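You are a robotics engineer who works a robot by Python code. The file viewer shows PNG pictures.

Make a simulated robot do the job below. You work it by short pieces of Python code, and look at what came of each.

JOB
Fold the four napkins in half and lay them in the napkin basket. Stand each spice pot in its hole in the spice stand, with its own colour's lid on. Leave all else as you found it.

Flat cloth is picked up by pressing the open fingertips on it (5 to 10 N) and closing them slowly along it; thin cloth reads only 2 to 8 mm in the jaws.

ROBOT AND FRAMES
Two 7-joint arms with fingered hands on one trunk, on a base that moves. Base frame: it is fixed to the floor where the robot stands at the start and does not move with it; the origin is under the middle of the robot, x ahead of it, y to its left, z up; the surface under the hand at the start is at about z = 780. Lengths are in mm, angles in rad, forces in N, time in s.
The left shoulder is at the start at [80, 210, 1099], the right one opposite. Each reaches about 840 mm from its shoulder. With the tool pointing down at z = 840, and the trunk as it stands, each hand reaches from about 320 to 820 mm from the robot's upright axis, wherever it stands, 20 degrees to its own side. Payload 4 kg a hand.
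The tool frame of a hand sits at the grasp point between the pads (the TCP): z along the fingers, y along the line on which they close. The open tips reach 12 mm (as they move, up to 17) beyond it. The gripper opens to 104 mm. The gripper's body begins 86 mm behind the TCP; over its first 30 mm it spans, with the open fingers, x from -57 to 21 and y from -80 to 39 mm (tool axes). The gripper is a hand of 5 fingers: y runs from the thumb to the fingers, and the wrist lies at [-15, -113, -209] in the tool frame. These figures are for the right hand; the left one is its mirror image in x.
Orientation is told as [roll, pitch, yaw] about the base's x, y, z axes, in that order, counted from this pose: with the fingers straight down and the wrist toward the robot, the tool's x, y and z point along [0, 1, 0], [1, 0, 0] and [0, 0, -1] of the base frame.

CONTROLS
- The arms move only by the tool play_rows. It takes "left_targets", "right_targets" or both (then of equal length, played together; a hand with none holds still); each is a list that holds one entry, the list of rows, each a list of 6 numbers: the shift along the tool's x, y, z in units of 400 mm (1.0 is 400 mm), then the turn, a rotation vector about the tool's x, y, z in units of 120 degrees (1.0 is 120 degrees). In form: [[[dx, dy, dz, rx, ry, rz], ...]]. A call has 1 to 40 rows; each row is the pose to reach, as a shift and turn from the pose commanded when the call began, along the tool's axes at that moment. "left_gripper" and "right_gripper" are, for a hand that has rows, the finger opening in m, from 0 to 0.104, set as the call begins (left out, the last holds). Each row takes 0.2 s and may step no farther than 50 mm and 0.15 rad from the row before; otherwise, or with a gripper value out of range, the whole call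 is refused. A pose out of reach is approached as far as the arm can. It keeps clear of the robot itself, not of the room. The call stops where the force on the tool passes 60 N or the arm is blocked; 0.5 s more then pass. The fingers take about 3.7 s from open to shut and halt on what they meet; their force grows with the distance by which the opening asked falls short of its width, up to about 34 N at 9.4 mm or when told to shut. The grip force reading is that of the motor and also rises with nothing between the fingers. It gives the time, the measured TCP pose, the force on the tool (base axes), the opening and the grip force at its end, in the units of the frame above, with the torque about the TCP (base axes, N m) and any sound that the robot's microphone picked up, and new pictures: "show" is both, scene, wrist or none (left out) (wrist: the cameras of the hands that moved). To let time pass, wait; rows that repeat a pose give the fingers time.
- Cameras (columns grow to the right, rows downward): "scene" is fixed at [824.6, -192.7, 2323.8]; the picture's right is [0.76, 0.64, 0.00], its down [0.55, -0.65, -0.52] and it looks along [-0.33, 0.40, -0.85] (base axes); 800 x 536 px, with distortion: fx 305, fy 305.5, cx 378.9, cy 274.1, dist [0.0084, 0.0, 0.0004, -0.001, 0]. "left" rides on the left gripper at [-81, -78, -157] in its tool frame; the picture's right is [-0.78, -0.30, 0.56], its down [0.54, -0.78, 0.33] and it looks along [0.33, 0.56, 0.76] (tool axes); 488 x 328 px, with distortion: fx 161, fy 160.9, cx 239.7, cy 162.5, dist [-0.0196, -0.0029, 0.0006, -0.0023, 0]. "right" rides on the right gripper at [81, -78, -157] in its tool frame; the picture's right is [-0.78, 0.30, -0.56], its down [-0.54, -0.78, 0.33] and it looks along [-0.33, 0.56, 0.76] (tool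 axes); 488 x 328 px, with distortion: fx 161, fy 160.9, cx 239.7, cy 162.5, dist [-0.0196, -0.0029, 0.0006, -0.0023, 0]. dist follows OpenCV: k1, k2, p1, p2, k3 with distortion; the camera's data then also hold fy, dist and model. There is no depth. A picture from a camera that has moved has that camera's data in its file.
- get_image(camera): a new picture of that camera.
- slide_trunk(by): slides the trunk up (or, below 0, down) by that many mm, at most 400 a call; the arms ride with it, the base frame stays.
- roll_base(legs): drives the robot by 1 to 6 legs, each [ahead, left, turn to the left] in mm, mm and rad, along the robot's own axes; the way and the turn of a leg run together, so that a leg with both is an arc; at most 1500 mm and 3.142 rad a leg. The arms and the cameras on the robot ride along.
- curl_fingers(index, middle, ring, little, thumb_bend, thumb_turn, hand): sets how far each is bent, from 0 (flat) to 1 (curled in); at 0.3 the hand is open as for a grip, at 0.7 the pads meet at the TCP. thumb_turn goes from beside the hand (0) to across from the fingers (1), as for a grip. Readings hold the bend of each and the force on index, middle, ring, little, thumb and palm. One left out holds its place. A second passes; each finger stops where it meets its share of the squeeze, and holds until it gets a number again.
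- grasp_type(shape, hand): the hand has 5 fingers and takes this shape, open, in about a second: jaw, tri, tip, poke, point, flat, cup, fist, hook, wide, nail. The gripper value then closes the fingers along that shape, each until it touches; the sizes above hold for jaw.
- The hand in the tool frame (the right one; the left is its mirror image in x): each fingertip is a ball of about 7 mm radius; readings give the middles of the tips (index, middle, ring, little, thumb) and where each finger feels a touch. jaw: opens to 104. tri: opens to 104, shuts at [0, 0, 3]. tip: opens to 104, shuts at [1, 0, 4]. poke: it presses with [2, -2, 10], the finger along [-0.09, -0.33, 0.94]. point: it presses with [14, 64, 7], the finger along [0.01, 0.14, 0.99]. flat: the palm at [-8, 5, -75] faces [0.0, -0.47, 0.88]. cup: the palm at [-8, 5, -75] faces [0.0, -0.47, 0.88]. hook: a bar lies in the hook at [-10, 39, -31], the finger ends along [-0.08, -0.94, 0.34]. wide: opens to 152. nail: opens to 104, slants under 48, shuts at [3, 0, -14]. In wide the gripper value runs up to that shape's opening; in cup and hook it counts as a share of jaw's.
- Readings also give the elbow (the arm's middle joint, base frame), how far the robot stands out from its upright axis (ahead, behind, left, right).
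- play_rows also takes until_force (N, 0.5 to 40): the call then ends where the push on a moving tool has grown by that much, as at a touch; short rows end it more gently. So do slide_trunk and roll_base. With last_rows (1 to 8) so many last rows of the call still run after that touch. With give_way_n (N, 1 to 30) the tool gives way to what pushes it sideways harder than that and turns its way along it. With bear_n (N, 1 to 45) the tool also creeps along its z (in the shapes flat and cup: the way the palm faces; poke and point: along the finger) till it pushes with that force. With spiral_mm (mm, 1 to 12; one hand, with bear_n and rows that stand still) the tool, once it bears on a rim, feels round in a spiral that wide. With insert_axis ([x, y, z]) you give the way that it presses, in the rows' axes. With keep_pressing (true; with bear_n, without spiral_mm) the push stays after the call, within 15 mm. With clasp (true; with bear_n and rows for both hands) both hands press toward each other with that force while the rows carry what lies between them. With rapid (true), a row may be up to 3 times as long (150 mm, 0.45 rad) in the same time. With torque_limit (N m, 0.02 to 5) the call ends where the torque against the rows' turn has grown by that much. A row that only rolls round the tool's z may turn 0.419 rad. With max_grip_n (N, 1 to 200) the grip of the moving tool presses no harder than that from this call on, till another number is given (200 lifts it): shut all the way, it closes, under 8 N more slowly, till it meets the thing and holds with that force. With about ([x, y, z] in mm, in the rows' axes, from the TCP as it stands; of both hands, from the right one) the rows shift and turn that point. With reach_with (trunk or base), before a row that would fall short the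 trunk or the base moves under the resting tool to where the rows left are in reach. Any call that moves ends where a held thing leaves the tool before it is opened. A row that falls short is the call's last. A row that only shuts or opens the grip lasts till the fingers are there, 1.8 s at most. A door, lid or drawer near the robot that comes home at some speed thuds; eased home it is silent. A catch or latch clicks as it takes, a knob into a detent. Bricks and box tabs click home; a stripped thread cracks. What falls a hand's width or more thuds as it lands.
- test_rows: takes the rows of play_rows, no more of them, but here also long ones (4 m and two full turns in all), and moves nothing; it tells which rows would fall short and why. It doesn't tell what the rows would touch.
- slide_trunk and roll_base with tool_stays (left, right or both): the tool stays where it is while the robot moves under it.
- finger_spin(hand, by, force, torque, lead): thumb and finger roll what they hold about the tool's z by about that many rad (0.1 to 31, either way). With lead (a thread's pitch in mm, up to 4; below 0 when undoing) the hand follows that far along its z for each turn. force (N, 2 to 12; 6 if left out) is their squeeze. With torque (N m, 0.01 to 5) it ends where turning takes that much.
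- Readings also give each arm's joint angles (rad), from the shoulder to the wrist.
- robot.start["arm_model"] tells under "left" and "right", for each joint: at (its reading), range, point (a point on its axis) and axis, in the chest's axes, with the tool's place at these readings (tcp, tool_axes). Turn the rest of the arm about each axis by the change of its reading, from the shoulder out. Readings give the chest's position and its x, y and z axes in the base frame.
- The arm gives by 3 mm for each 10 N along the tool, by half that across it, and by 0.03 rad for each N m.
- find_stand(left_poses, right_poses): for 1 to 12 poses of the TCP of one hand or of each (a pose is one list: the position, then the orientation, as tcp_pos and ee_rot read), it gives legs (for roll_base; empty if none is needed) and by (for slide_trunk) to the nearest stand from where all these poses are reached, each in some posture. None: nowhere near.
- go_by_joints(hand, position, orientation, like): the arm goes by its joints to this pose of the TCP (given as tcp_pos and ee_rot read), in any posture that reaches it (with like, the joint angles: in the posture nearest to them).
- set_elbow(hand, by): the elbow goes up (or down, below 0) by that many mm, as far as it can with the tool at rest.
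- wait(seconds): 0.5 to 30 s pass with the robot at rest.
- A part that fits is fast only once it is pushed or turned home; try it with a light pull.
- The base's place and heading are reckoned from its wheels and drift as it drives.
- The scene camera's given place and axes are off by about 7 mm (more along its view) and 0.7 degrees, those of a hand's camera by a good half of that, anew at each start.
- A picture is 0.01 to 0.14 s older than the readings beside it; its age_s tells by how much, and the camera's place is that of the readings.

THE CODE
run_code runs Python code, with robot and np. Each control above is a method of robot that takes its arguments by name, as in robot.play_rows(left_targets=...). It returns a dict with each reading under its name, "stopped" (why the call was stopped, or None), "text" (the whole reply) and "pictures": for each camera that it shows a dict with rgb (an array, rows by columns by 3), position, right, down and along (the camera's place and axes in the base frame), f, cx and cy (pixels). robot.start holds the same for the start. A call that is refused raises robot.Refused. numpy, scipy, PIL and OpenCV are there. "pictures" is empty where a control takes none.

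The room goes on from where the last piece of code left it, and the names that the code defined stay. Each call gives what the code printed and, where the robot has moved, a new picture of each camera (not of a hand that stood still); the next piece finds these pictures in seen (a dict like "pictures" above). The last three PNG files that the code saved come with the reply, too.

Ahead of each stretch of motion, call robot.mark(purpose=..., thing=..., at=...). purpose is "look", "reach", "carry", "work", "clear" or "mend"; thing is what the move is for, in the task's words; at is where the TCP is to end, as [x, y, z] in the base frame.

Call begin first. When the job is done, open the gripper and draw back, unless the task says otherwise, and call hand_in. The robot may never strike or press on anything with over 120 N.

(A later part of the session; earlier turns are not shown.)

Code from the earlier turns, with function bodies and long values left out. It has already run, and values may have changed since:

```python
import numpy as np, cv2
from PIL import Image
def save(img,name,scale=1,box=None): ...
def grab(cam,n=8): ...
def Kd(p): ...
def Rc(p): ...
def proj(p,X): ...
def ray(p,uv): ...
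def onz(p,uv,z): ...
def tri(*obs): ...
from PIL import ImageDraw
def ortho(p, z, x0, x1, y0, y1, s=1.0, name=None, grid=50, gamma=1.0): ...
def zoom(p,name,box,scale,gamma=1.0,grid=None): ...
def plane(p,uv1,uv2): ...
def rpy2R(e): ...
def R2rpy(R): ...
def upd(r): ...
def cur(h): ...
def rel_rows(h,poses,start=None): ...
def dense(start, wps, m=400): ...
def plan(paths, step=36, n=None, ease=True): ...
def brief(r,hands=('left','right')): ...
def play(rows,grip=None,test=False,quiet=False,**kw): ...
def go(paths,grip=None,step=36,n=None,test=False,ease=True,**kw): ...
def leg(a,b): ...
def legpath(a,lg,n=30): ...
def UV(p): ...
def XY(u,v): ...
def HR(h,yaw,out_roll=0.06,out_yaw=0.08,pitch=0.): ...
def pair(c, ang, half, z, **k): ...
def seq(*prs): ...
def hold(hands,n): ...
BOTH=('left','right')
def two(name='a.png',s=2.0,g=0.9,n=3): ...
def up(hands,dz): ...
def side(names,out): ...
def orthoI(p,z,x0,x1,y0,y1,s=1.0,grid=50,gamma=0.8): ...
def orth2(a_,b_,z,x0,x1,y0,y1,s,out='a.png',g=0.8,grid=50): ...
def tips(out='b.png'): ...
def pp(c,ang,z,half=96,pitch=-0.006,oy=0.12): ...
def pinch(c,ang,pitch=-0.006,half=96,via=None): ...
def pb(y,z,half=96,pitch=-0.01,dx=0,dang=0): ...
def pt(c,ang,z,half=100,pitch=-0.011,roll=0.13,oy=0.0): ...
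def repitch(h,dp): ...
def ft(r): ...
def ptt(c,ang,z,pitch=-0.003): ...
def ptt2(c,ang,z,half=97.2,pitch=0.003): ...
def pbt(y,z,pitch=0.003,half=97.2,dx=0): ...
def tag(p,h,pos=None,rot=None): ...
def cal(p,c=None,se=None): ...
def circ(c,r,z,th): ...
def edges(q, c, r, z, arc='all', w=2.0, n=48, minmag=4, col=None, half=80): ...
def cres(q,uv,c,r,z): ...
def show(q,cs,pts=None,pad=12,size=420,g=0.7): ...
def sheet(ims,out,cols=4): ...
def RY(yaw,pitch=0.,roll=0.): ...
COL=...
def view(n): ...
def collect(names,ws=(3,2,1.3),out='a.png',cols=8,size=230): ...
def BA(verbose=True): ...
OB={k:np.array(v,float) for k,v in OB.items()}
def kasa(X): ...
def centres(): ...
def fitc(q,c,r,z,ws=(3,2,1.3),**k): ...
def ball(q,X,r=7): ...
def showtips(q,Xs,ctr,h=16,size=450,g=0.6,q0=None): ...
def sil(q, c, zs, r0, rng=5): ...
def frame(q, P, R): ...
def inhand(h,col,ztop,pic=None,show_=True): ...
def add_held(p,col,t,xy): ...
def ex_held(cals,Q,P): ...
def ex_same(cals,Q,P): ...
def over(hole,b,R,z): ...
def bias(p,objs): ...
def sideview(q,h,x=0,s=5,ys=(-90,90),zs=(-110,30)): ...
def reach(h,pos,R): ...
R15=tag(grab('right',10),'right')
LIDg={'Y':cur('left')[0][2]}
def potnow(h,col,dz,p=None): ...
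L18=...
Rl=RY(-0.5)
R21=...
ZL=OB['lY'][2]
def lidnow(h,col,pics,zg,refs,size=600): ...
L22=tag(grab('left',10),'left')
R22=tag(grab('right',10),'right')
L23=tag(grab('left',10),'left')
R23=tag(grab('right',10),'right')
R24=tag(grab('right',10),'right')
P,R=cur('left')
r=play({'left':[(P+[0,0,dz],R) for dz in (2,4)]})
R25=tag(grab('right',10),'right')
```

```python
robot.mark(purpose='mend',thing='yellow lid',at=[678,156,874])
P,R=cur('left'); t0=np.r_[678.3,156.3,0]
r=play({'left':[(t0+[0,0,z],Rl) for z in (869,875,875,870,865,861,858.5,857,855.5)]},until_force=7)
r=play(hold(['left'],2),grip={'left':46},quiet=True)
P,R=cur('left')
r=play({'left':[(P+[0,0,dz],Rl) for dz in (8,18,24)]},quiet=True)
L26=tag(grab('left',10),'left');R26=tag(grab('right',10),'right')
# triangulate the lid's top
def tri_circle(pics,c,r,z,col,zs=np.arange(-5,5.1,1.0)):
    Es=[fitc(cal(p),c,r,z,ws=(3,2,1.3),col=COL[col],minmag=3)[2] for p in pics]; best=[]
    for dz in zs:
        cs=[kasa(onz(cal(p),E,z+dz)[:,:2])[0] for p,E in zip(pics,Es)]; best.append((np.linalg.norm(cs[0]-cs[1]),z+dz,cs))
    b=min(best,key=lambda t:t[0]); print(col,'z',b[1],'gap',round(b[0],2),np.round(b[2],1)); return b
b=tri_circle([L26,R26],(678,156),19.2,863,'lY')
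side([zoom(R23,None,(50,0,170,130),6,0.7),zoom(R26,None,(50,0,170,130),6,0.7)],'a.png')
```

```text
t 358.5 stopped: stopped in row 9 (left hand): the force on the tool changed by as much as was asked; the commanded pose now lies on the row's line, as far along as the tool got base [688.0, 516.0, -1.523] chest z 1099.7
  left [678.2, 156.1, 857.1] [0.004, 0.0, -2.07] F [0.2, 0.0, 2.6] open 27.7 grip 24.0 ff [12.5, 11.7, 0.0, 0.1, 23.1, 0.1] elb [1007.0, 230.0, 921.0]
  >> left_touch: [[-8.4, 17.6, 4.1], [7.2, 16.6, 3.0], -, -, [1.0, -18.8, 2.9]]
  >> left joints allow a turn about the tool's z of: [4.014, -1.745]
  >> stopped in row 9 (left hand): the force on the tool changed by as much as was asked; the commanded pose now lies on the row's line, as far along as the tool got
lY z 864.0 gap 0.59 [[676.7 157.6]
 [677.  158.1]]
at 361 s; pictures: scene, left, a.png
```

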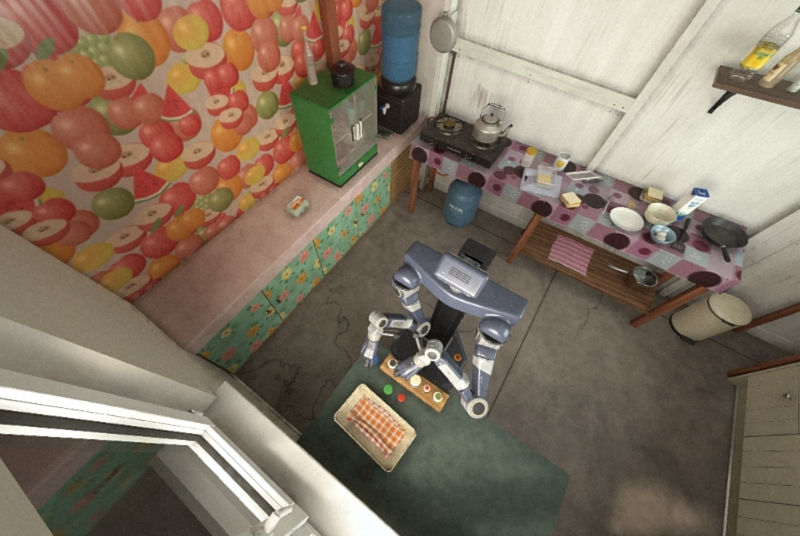

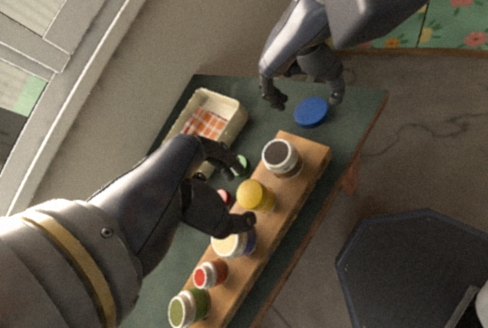

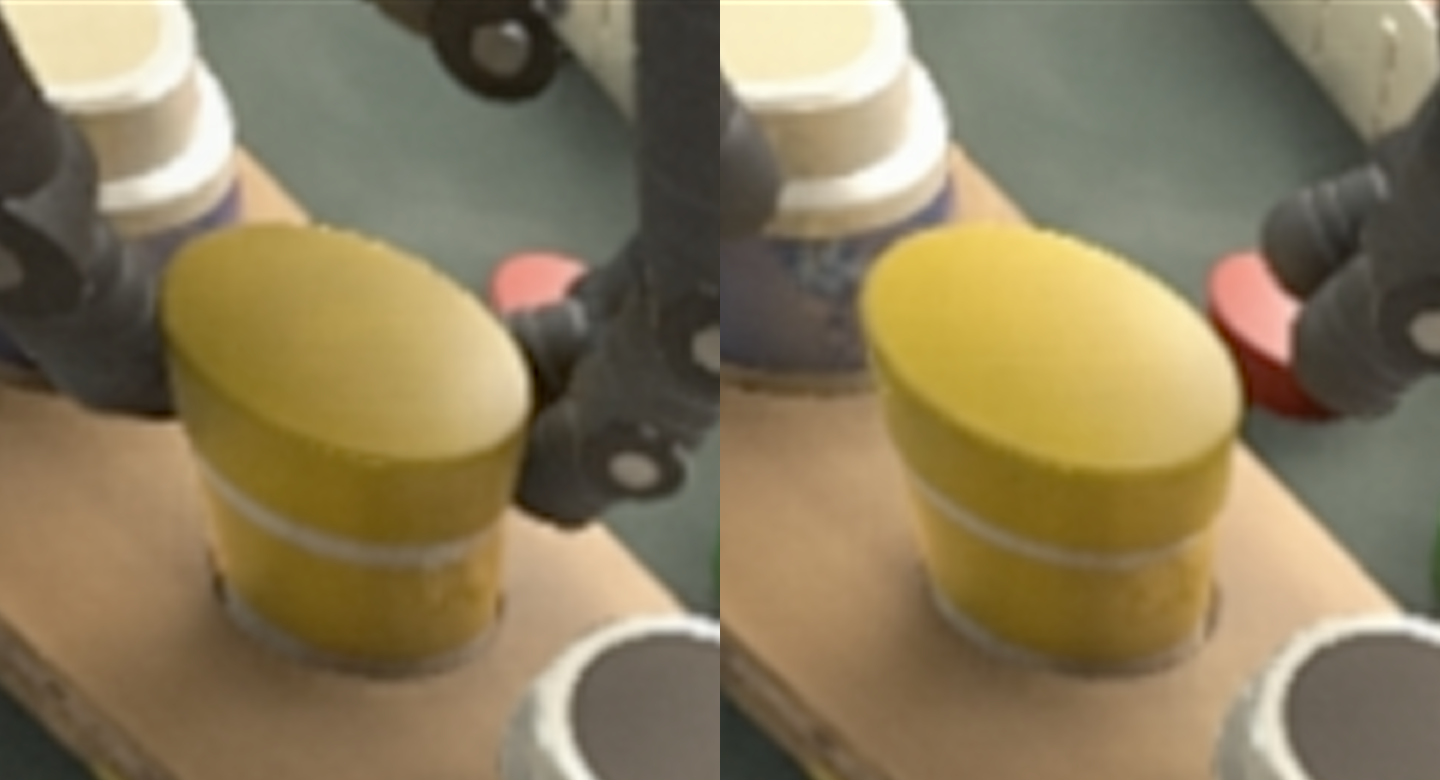

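```python
zf=np.arange(-4,4.1,0.25)
for pics in ([L22,R22],[L23,R23],[L26,R26]): tri_circle(pics,(678,156.5),19.2,863,'lY',zf)
robot.mark(purpose='work',thing='yellow lid',at=[677,157,874])
t0=np.r_[677.2,157.4,0]
r=play({'left':[(t0+[0,0,z],Rl) for z in (881,880.5,880,879.5,879,878.5,878,877.5)]},grip={'left':0},max_grip_n=20,quiet=True); print(r['left_fingertips'],r['left_opening'])
r=play({'left':[(t0+[0,0,z],Rl) for z in (875,873,871,869)]},until_force=6)
r=play(hold(['left'],8),bear_n=42); print(r['left_fingertips'])
L27=tag(grab('left',10),'left');R27=tag(grab('right',10),'right')
side([zoom(R26,None,(50,0,170,130),6,0.7),zoom(R27,None,(50,0,170,130),6,0.7)],'a.png')
```

```text
lY z 864.0 gap 0.73 [[678.4 156.2]
 [678.4 156.9]]
lY z 864.0 gap 0.59 [[678.1 156. ]
 [678.  156.6]]
lY z 864.5 gap 0.51 [[676.6 157.9]
 [676.5 158.4]]
[[-8.1, 3.3, 4.4], [7.1, 3.1, 4.3], [24.9, -7.0, -54.6], [36.4, -8.3, -62.5], [0.3, -7.0, 2.7]] 0.0
t 364.0 stopped: stopped in row 2 (left hand): the force on the tool changed by as much as was asked; the commanded pose now lies on the row's line, as far along as the tool got base [688.0, 516.0, -1.523] chest z 1099.7
  left [676.9, 156.8, 876.2] [0.0, 0.0, -2.07] F [-0.9, 1.1, 2.9] open 0.0 grip 20.0 ff [0.0, 0.1, 0.0, 0.0, 0.0, 0.0] elb [999.0, 220.0, 929.0]
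  >> left joints allow a turn about the tool's z of: [4.014, -1.92]
  >> stopped in row 2 (left hand): the force on the tool changed by as much as was asked; the commanded pose now lies on the row's line, as far along as the tool got
t 365.8 stopped: None base [688.0, 516.0, -1.523] chest z 1099.9
  left [676.5, 155.1, 874.6] [-0.014, -0.024, -2.074] F [0.9, 0.4, 41.3] open 0.0 grip 20.0 ff [36.5, 0.0, 0.0, 0.0, 0.0, 0.0] elb [1004.0, 227.0, 923.0]
  >> left_mean force: [0.13, 0.23, 33.06]
  >> left_touch: [[-7.8, -0.3, 7.1], -, -, -, -]
  >> right_mean force: [0.22, 0.48, 0.13]
  >> left joints allow a turn about the tool's z of: [4.014, -1.745]
[[-9.2, -1.3, 1.7], [8.6, 0.3, 1.9], [24.8, -3.7, -66.1], [36.3, -4.6, -70.1], [-0.9, -2.9, 0.1]]
at 366 s; pictures: scene, left, a.png
```

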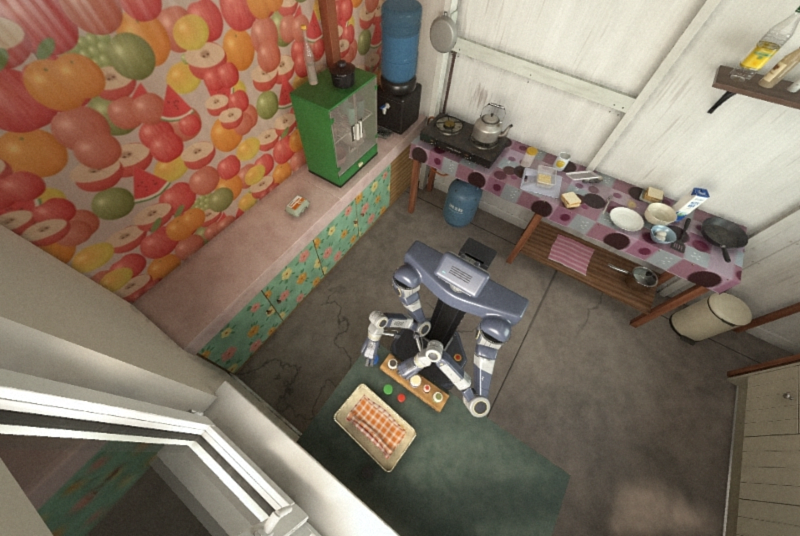

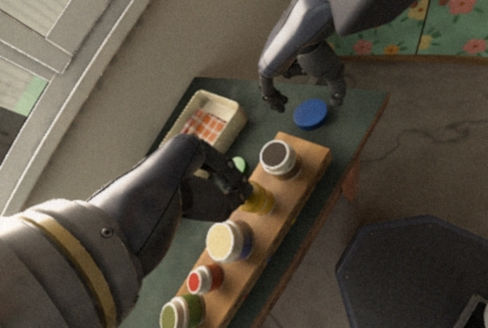

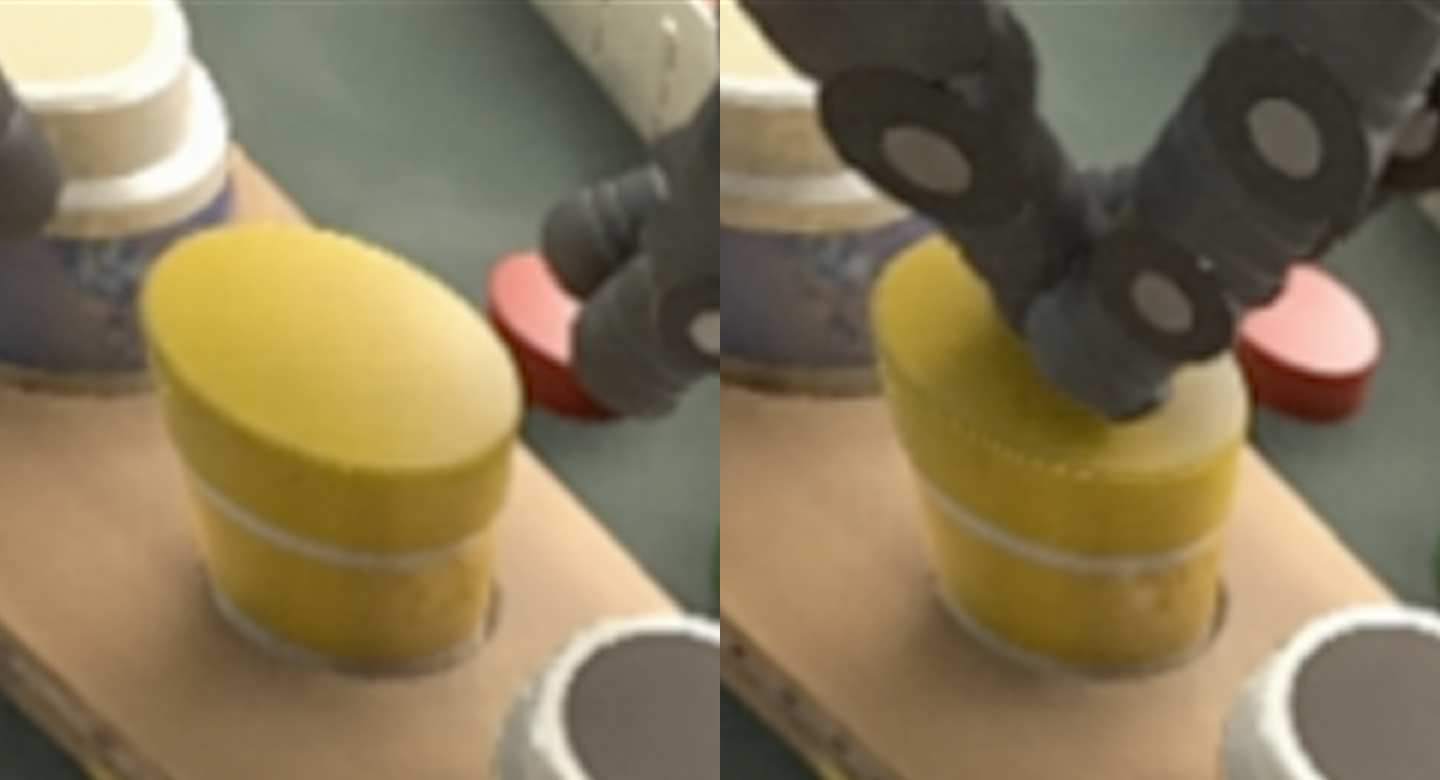

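```python
P,R=cur('left')
r=play({'left':[(P+[0,0,dz],R) for dz in (10,18,22)]},quiet=True); print(r['left_tcp_pos'],r['left_ft_force'])
t0=np.r_[677.2,157.2,0]+np.r_[0.2*Rl[:2,1],0]
r=play({'left':[(t0+[0,0,z],Rl) for z in (881,881,881,880,879,877,873,867,862,860)]},grip={'left':48},quiet=True)
L28=tag(grab('left',10),'left');R28=tag(grab('right',10),'right')
tri_circle([L28,R28],(678,156.5),19.2,863,'lY',zf)
r=play(hold(['left'],2),grip={'left':0},max_grip_n=12,quiet=True)
P,R=cur('left')
r=play({'left':[(P+[0,0,dz],R) for dz in (2.5,5)]})
R29=tag(grab('right',10),'right')
side([zoom(R28,None,(50,0,170,130),6,0.7),zoom(R29,None,(50,0,170,130),6,0.7)],'a.png')
```

```text
[677.1, 156.9, 879.6] [-0.6, 1.1, -0.7]
lY z 863.5 gap 0.74 [[676.9 157.6]
 [676.8 158.4]]
t 371.6 stopped: None base [688.0, 516.0, -1.523] chest z 1099.7
  left [676.8, 157.1, 864.5] [0.004, -0.002, -2.077] F [-0.2, -0.5, -0.3] open 31.2 grip 8.4 ff [5.5, 2.9, 0.0, 0.0, 8.4, 0.0] elb [1001.0, 229.0, 919.0]
  >> left_touch: [[-7.4, 17.0, 4.1], [7.2, 15.3, 3.4], -, -, [-0.4, -20.0, 2.2]]
  >> left joints allow a turn about the tool's z of: [4.014, -1.745]
at 372 s; pictures: scene, left, a.png
```

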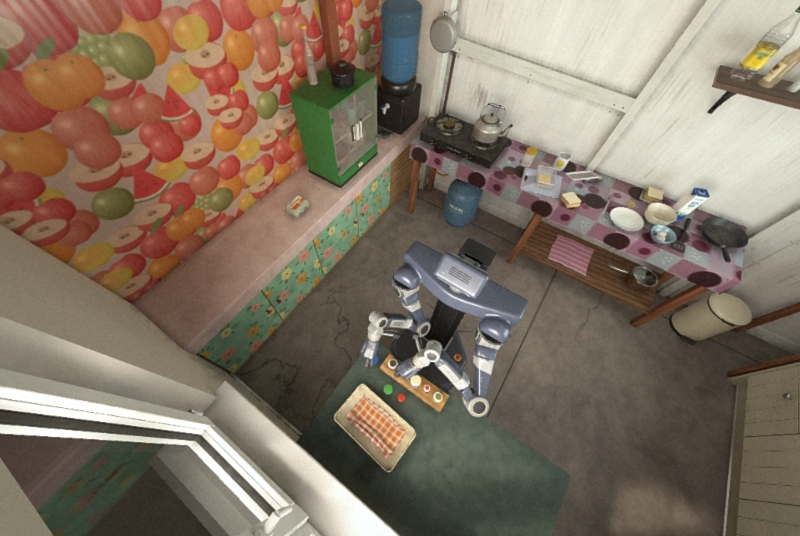

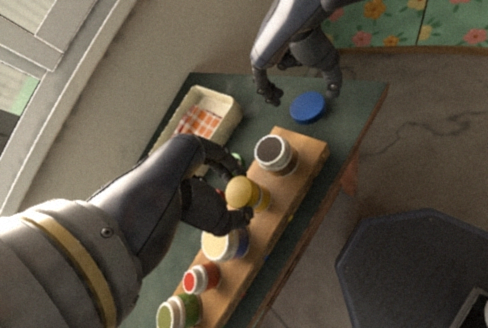

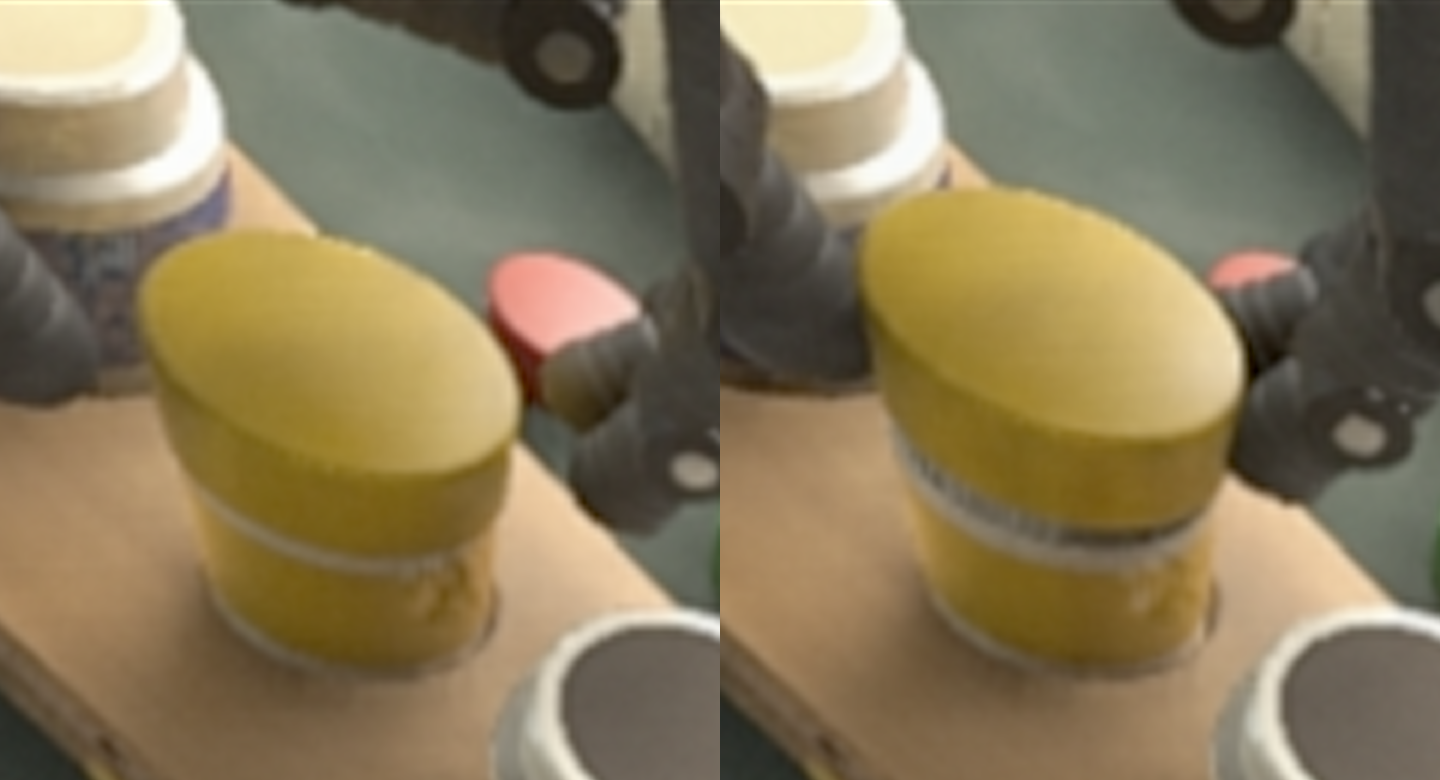

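```python
def unwrap(p,c,r,zs=(812,872),s=12,ang=70,g=0.7):
    q=cal(p); a0=np.arctan2(q['position'][1]-c[1],q['position'][0]-c[0])
    zz=np.arange(zs[1],zs[0],-1/s); th=a0+np.radians(np.linspace(-ang,ang,300)); T,Z=np.meshgrid(th,zz)
    X=np.stack([c[0]+r*np.cos(T),c[1]+r*np.sin(T),Z],-1); uv=proj(q,X).astype(np.float32)
    im=cv2.remap(q['f32'],uv[...,0],uv[...,1],cv2.INTER_CUBIC); I=Image.fromarray((np.clip(im/255,0,1)**g*255).astype(np.uint8)); d=ImageDraw.Draw(I,'RGBA')
    for z in range(815,872,5): d.line([(0,(zs[1]-z)*s),(I.width,(zs[1]-z)*s)],fill=(0,255,255,80)); d.text((2,(zs[1]-z)*s),str(z))
    return I
cp=(677.7,156.7)
ims=[unwrap(R21,cp,18),unwrap(R21,cp,15),unwrap(R29,cp,18),unwrap(R28,(676.8,158.3),19.4),unwrap(R23,(678,156.6),19.4),unwrap(R29,(676.6,158.0),19.4)]
sheet(ims,'a.png',6)
ims=[unwrap(L18,(806.1,161.2),15.5),unwrap(L18,(806.1,161.2),12.5),unwrap(R28,(614.6,156.1),23),unwrap(R28,(614.6,156.1),20),unwrap(R15,(866.7,162.1),20.5),unwrap(R15,(866.7,162.1),17.5)]
sheet(ims,'b.png',6)
```

```text
at 372 s; pictures: a.png, b.png
```

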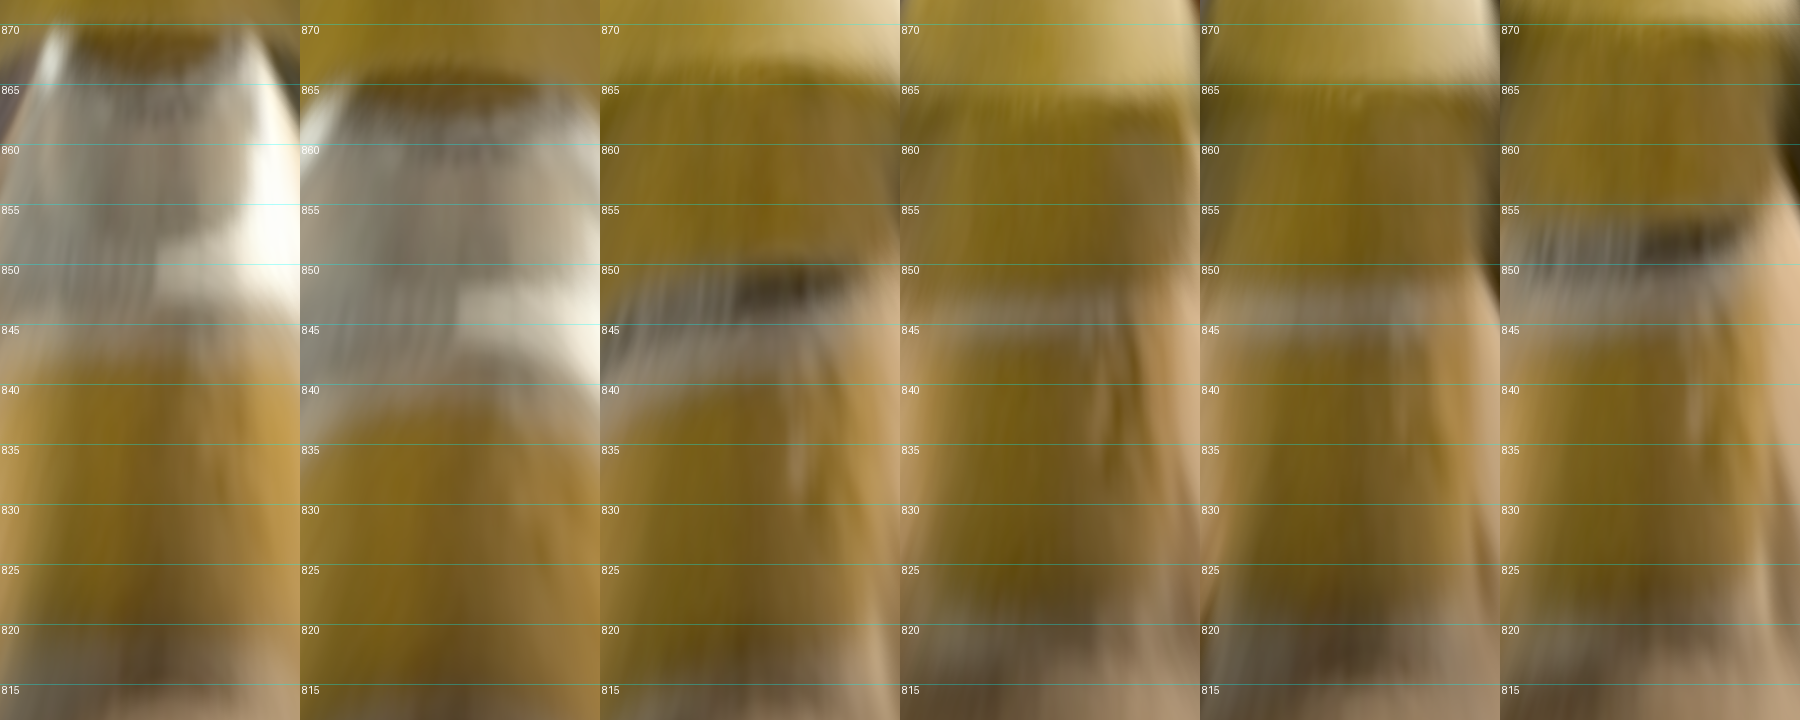

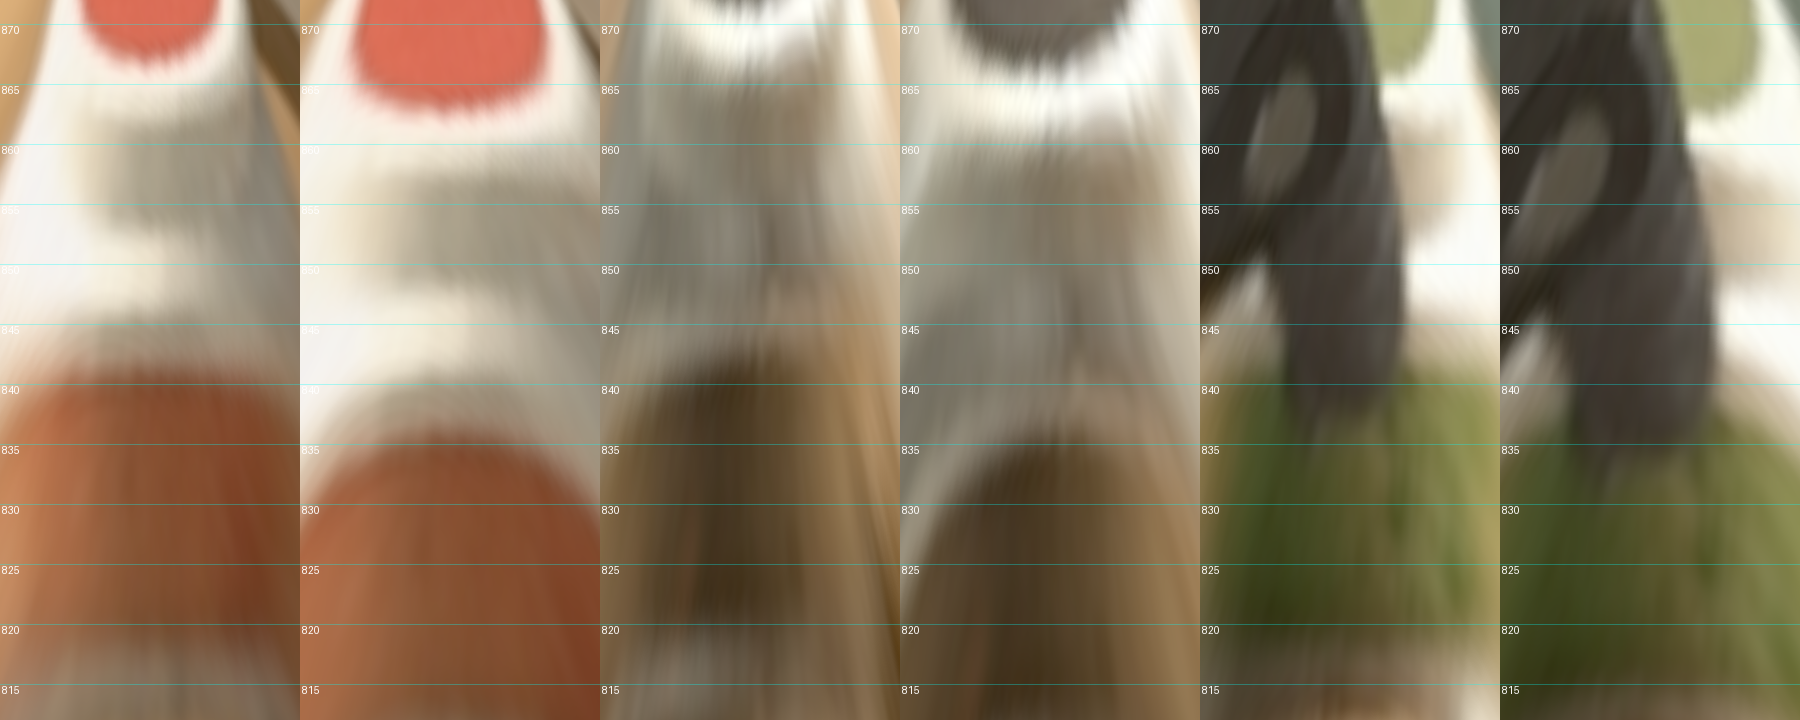

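```python
robot.mark(purpose='work',thing='yellow lid',at=[677,157,860])
P,R=cur('left')
r=play({'left':[(P+[0.2,-0.1,dz],R) for dz in (-2.5,-4.5,-6,-7.5)]},until_force=7)
robot.mark(purpose='clear',thing='yellow lid',at=[672,140,895])
r=play(hold(['left'],2),grip={'left':47},quiet=True)
P,R=cur('left')
r=go({'left':[(P+[0,0,20],R),(P+[-1,-10,36],R)]},n=3,grip={'left':55},quiet=True)
L30=tag(grab('left',10),'left');R30=tag(grab('right',10),'right')
tri_circle([L30,R30],(677,158),19.2,863.5,'lY',zf)
side([zoom(R28,None,(50,0,170,130),6,0.7),zoom(R30,None,(50,0,170,130),6,0.7)],'a.png')
bias(R30,['lB','lG']); bias(L30,['lB','pK','pB','pR','pG'])
```

```text
t 372.9 stopped: None base [688.0, 516.0, -1.523] chest z 1099.8
  left [676.7, 157.1, 858.8] [0.002, -0.003, -2.077] F [0.3, -1.3, 4.7] open 30.5 grip 11.5 ff [6.5, 3.8, 0.0, 0.0, 10.9, 0.0] elb [1003.0, 233.0, 916.0]
  >> left_touch: [[-8.6, 17.4, 3.5], [6.6, 16.1, 3.3], -, -, [0.0, -20.0, 2.9]]
  >> left joints allow a turn about the tool's z of: [4.014, -1.745]
lY z 863.25 gap 0.74 [[677.3 156.6]
 [677.4 157.3]]
right lB [-0.1  0.2] -0.3 48
right lG [-0.2 -0. ] -0.3 48
left lB [-0.3 -0.3] -0.0 48
left pK [ 0.8 -0.6] 0.1 48
left pB [1.8 0.2] -0.1 30
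left pR [-0.2  0.1] 0.1 48
left pG [ 0.8 -0.7] -1.0 30
at 376 s; pictures: scene, left, a.png
```

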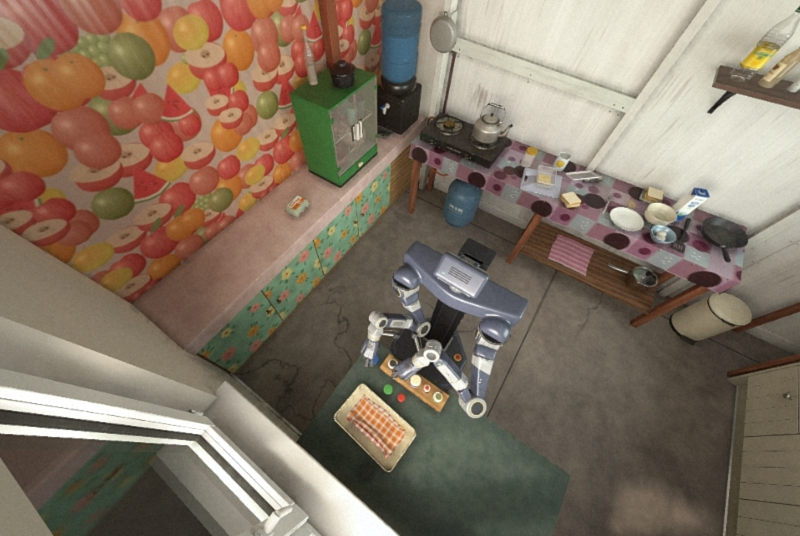

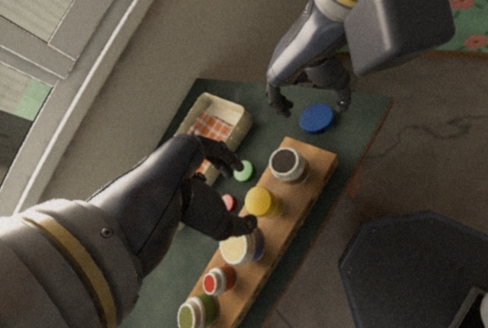

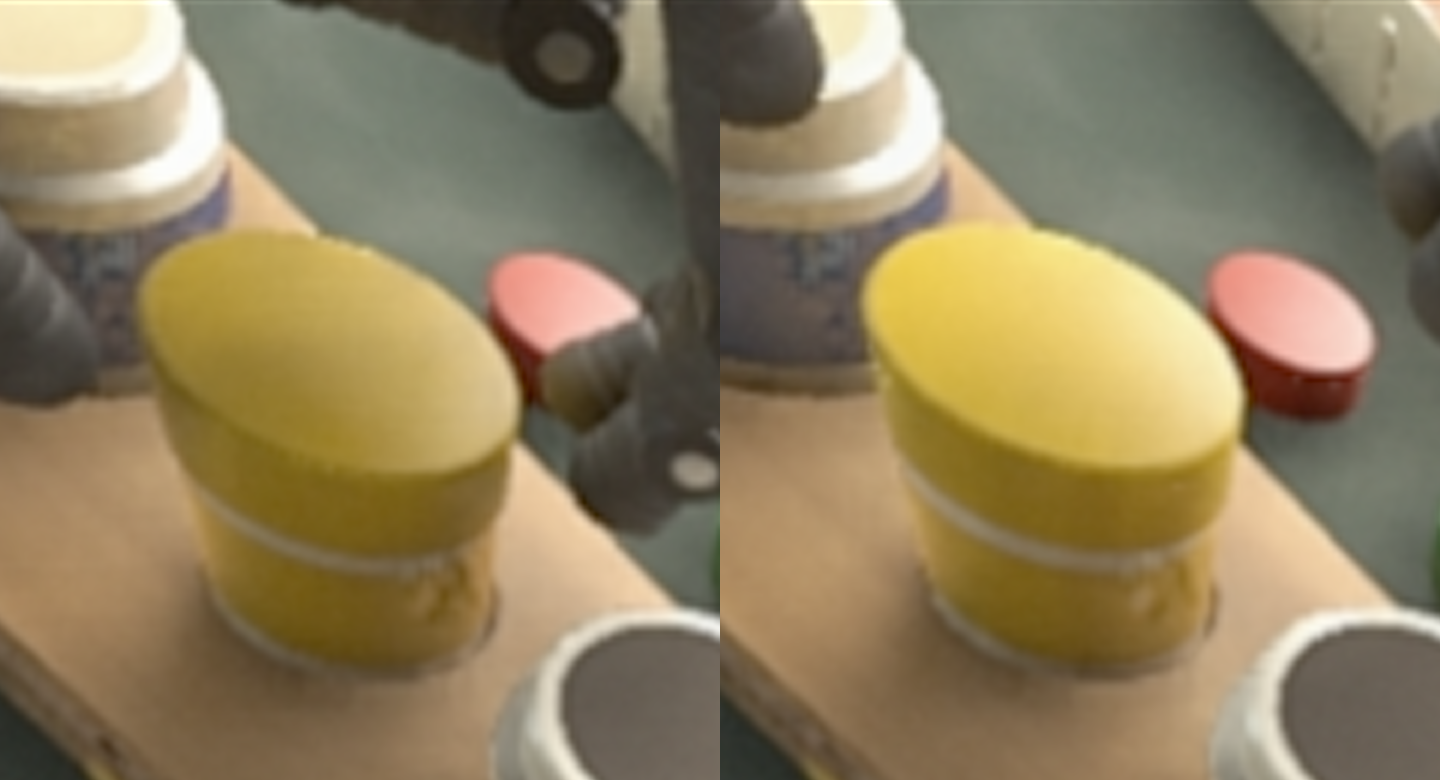

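```python
robot.mark(purpose='reach',thing='green lid and blue lid',at=[662,58,793])
Rl=RY(-0.6); Rr=RY(0.3)
gl=np.r_[OB['lG'][:2]+[0,-0.4],793.3]+0.2*Rl[:,1]; gr=np.r_[OB['lB'][:2]+[-0.1,0.2],793.3]+0.6*Rr[:,1]
pR=cur('right')[0]
paths={'left':[(np.array([668,90,888.]),Rl),(gl+[0,2,62],Rl),(gl+[0,0,24],Rl),(gl,Rl)],'right':[(gr+[0,0,28],Rr),(gr+[0,0,20],Rr),(gr+[0,0,10],Rr),(gr,Rr)]}
t=go(paths,step=24,test=True)
if t['text'].startswith('every'):
    r=go(paths,step=24)
    r=play(hold(BOTH,3),grip={'left':0,'right':0},max_grip_n=7.8)
    LIDg['G']=cur('left')[0][2]; LIDg['B']=cur('right')[0][2]
    L31=tag(grab('left',10),'left');R31=tag(grab('right',10),'right')
    ims=[]; LO={}
    for p,h,c in ((L31,'left','G'),(R31,'right','B')):
        q=cal(p); P,R=cur(h); c3,r3,E,e=fitc(q,P[:2],OB['l'+c][3],ZL,ws=(2.5,1.3),col=COL['l'+c]); LO[c]=R.T@(np.r_[c3,ZL]-P); print(c,c3,r3,LO[c])
        ims.append(show(q,[(c3,r3,ZL),(c3,r3,779.8)],E,size=600))
    sheet(ims,'a.png')
```

```text
every row is in reach
left fingertips at the last pose, as now bent (base frame): [[636.0, 34.0, 789.0], [650.0, 24.0, 789.0], [687.0, 49.0, 848.0], [698.0, 44.0, 855.0], [682.0, 86.0, 790.0]]
right fingertips at the last pose, as now bent (base frame): [[536.0, 93.0, 790.0], [519.0, 87.0, 790.0], [489.0, 128.0, 850.0], [479.0, 125.0, 856.0], [503.0, 167.0, 790.0]]
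t 379.3 stopped: None base [688.0, 516.0, -1.523] chest z 1100.1
  left [662.4, 57.4, 793.0] [0.0, -0.004, -2.164] F [0.4, 1.0, 1.2] open 54.7 grip 0.0 ff [0.0, 1.1, 0.0, 0.1, 0.0, 0.1] elb [1003.0, 246.0, 901.0]
  right [514.9, 128.0, 793.5] [0.002, -0.003, -1.274] F [-0.5, 0.7, -0.3] open 67.1 grip 0.1 ff [0.1, 0.0, 0.0, 0.0, 0.0, 0.0] elb [596.0, 439.0, 824.0]
  >> left_touch: [-, [13.0, 62.1, -31.7], -, -, -]
  >> left joints allow a turn about the tool's z of: [3.142, -1.222]
  >> right joints allow a turn about the tool's z of: [4.189, -0.524]
t 381.4 stopped: None base [688.0, 516.0, -1.523] chest z 1100.1
  left [662.3, 57.2, 792.9] [0.0, -0.002, -2.164] F [-0.2, 0.1, 0.7] open 37.0 grip 6.9 ff [3.4, 2.3, 0.0, 0.1, 5.6, 0.0] elb [1003.0, 246.0, 902.0]
  right [514.9, 128.0, 793.5] [0.002, -0.002, -1.274] F [-0.6, 0.8, -0.4] open 45.2 grip 8.0 ff [3.2, 4.4, 0.1, 0.0, 7.5, 0.0] elb [596.0, 439.0, 824.0]
  >> left_mean force: [-0.1, 0.21, 0.77]
  >> left_touch: [[-8.1, 19.6, 2.6], [7.2, 17.9, 3.8], -, -, [-1.2, -21.6, 2.2]]
  >> right_mean force: [-0.55, 0.74, -0.36]
  >> right_touch: [[7.5, 23.4, 4.0], [-8.2, 23.7, 3.7], -, -, [-1.0, -27.8, 2.5]]
  >> left joints allow a turn about the tool's z of: [3.142, -1.222]
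  >> right joints allow a turn about the tool's z of: [4.189, -0.524]
G [661.687  58.105] 21.505166190911805 [-1.014 -0.403 -2.559]
B [514.952 128.484] 26.278171739206652 [ 0.195 -0.444 -1.959]
at 381 s; pictures: scene, right, left, a.png
```

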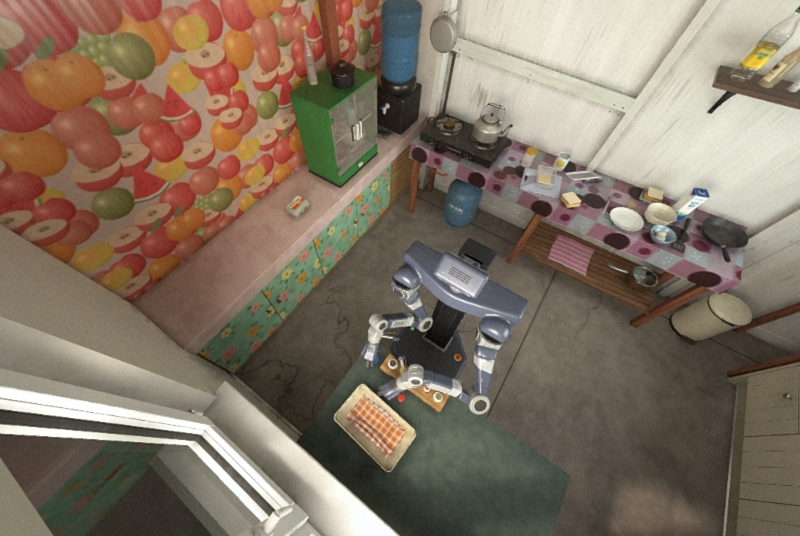

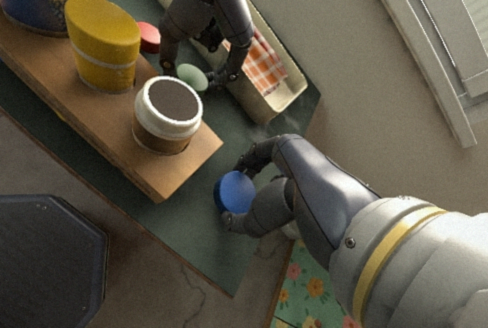

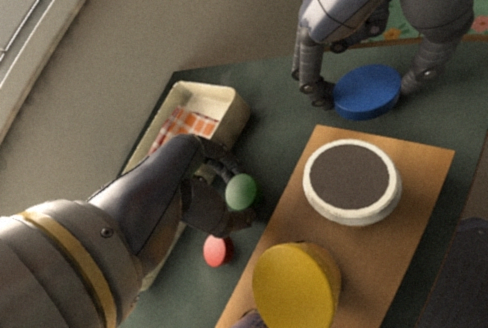

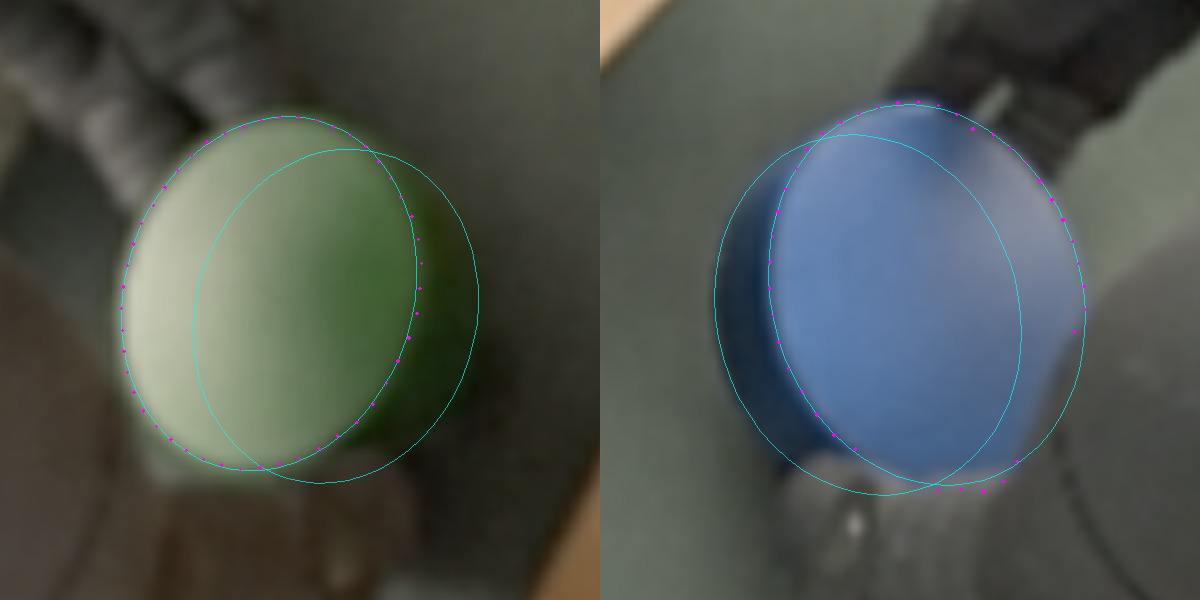

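```python
robot.mark(purpose='carry',thing='green lid',at=[867,162,860])
pL,RL0=cur('left'); Rl=RY(0.2)
tG_=np.r_[OB['pG'][:2]+[0.3,-0.3],882.]; tG_[:2]-=(Rl@np.r_[LO['G'][:2],0])[:2]
paths={'left':[(pL+[0,1,45],RY(-0.6)),(np.array([700,72,884.]),RY(-0.5)),(np.array([790,112,900.]),RY(-0.15)),(tG_+[-8,-5,9],RY(0.17)),(tG_,Rl)]}
t=go({'left':paths['left']+[(tG_-[0,0,22],Rl),(tG_-[0,0,22],RY(-0.5)),(tG_-[0,0,22],RY(-1.3))]},step=32,test=True)
if t['text'].startswith('every'):
    r=go(paths,step=30,grip={'left':0},max_grip_n=22)
    L32=tag(grab('left',12),'left')
    o=lidnow('left','G',[L32],LIDg['G'],[['pR']],800); bias(L32,['pB','lR'])
```

```text
every row is in reach
left fingertips at the last pose, as now bent (base frame): [[842.0, 162.0, 856.0], [848.0, 146.0, 856.0], [882.0, 138.0, 923.0], [884.0, 128.0, 928.0], [895.0, 168.0, 857.0]]
t 384.5 stopped: None base [688.0, 516.0, -1.523] chest z 1099.3
  left [868.6, 161.1, 882.1] [-0.004, 0.002, -1.374] F [-1.3, -0.5, 0.5] open 30.9 grip 21.8 ff [12.3, 8.7, 0.0, 0.1, 21.6, 0.0] elb [1136.0, 310.0, 975.0]
  >> left_touch: [[-9.0, 19.7, 4.2], [7.7, 18.3, 2.8], -, -, [0.0, -21.6, 3.2]]
  >> right_touch: [[7.6, 24.2, 4.1], [-8.3, 23.7, 4.6], -, -, [-0.8, -27.7, 1.9]]
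  >> left joints allow a turn about the tool's z of: [4.538, -1.222]
left pR [0.1 1. ] 0.5 48
   left lid top [869.1 162.5] r 23.0 e 0.47 minus bias [869.  161.4] pot [866.7 161.9]
left pB [1.6 0.3] 1.2 48
left lR [0.6 0.6] -0.1 48
at 384 s; pictures: scene, left, a.png
```

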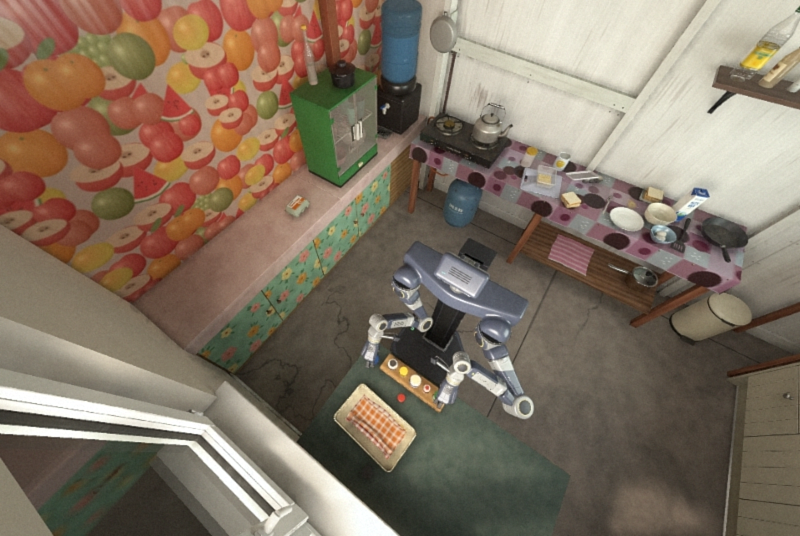

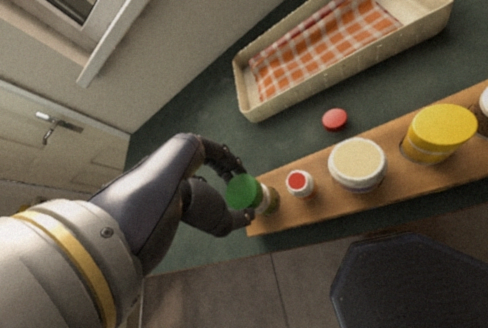

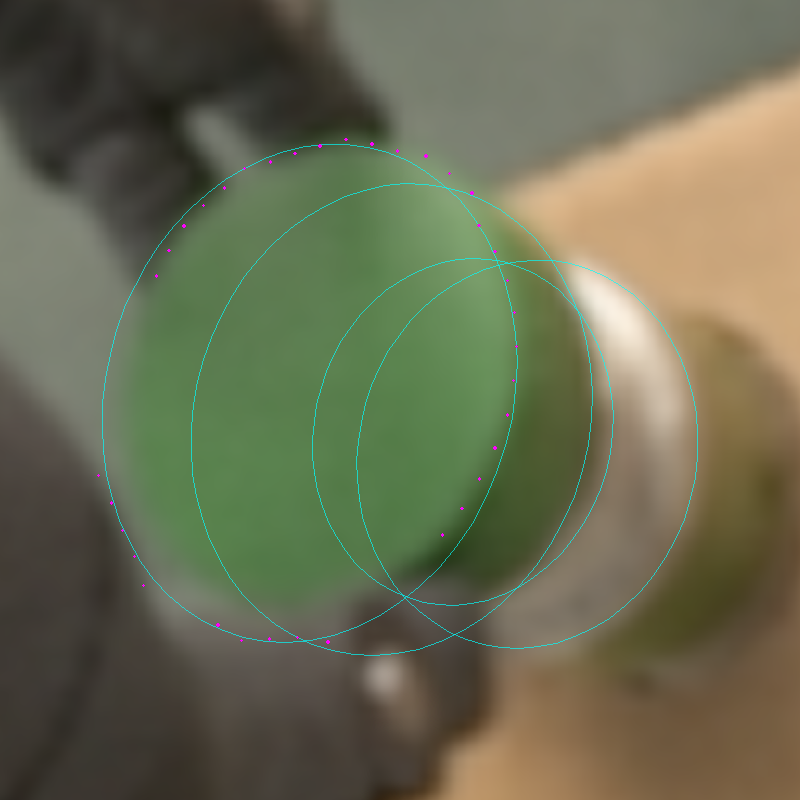

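```python
COL['lG2']=(0.55,-1,0.55)
q=cal(L32); P,R=cur('left'); z=ZL+P[2]-LIDg['G']
c,r_,E,e=fitc(q,(P+R@LO['G'])[:2],21.5,z,ws=(2,1.3),col=COL['lG2'],minmag=1.5); print(c,r_,e,(P+R@LO['G']).round(1))
d=np.array([0.4,0.8])
sheet([show(q,[(c,r_,z),(OB['pG'][:2]+d,20.5,847),(OB['pG'][:2]+d,20.5,842)],E,pad=8,size=800)],'a.png')
```

```text
[867.416 161.396] 21.837471838029423 0.3466437859903717 [867.5 161.3 884.7]
at 384 s; pictures: a.png
```

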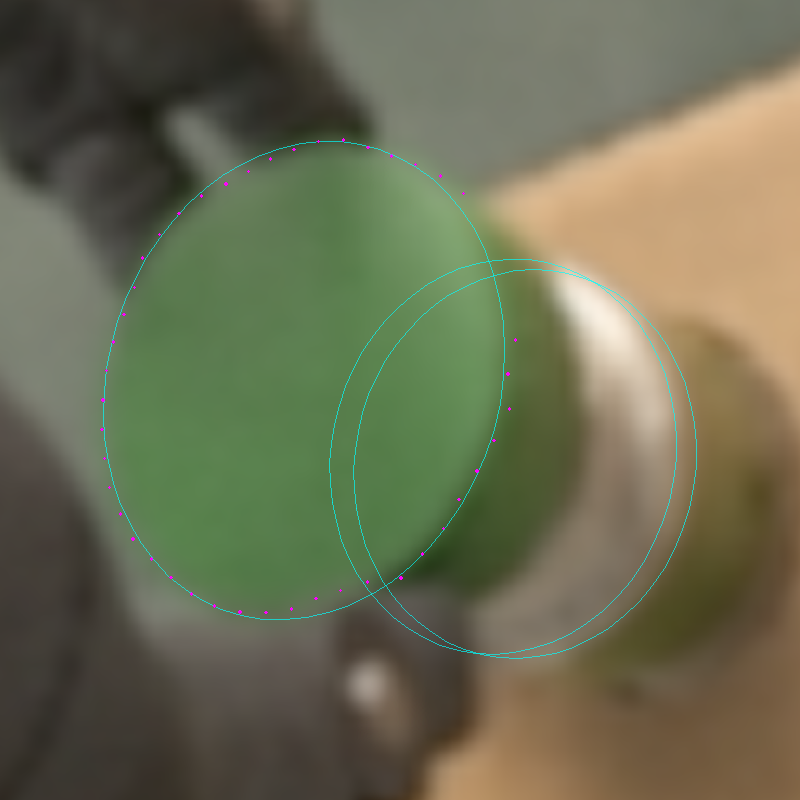

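```python
robot.mark(purpose='work',thing='green lid',at=[867,162,860])
P=cur('left')[0]; t0=np.r_[P[:2]+[-0.5,1.1],0]
zs=[877.5,874,871,868,865,862.5,860.5,859,857.5]
r=play({'left':[(t0+[0,0,z],Rl) for z in zs]},until_force=6); print(r['left_wrist_torque'])
L33=tag(grab('left',10),'left')
sheet([zoom(L33,None,(205,155,295,245),9,0.7)],'a.png')
```

```text
t 387.0 stopped: stopped in row 9 (left hand): the force on the tool changed by as much as was asked; the commanded pose now lies on the row's line, as far along as the tool got base [688.0, 516.0, -1.523] chest z 1099.4
  left [868.3, 161.6, 860.7] [-0.002, 0.002, -1.374] F [-1.2, 0.5, 2.2] open 31.4 grip 22.1 ff [13.9, 8.9, 0.1, 0.0, 22.3, 0.0] elb [1151.0, 315.0, 1003.0]
  >> left_touch: [[-8.3, 20.2, 4.5], [6.4, 17.1, 3.8], -, -, [-1.7, -23.1, 3.0]]
  >> right_touch: [[6.6, 24.3, 4.6], [-8.0, 23.9, 3.3], -, -, [-0.6, -28.4, 1.5]]
  >> left joints allow a turn about the tool's z of: [4.538, -1.222]
  >> stopped in row 9 (left hand): the force on the tool changed by as much as was asked; the commanded pose now lies on the row's line, as far along as the tool got
[0.0, -0.13, 0.37]
at 387 s; pictures: scene, left, a.png
```

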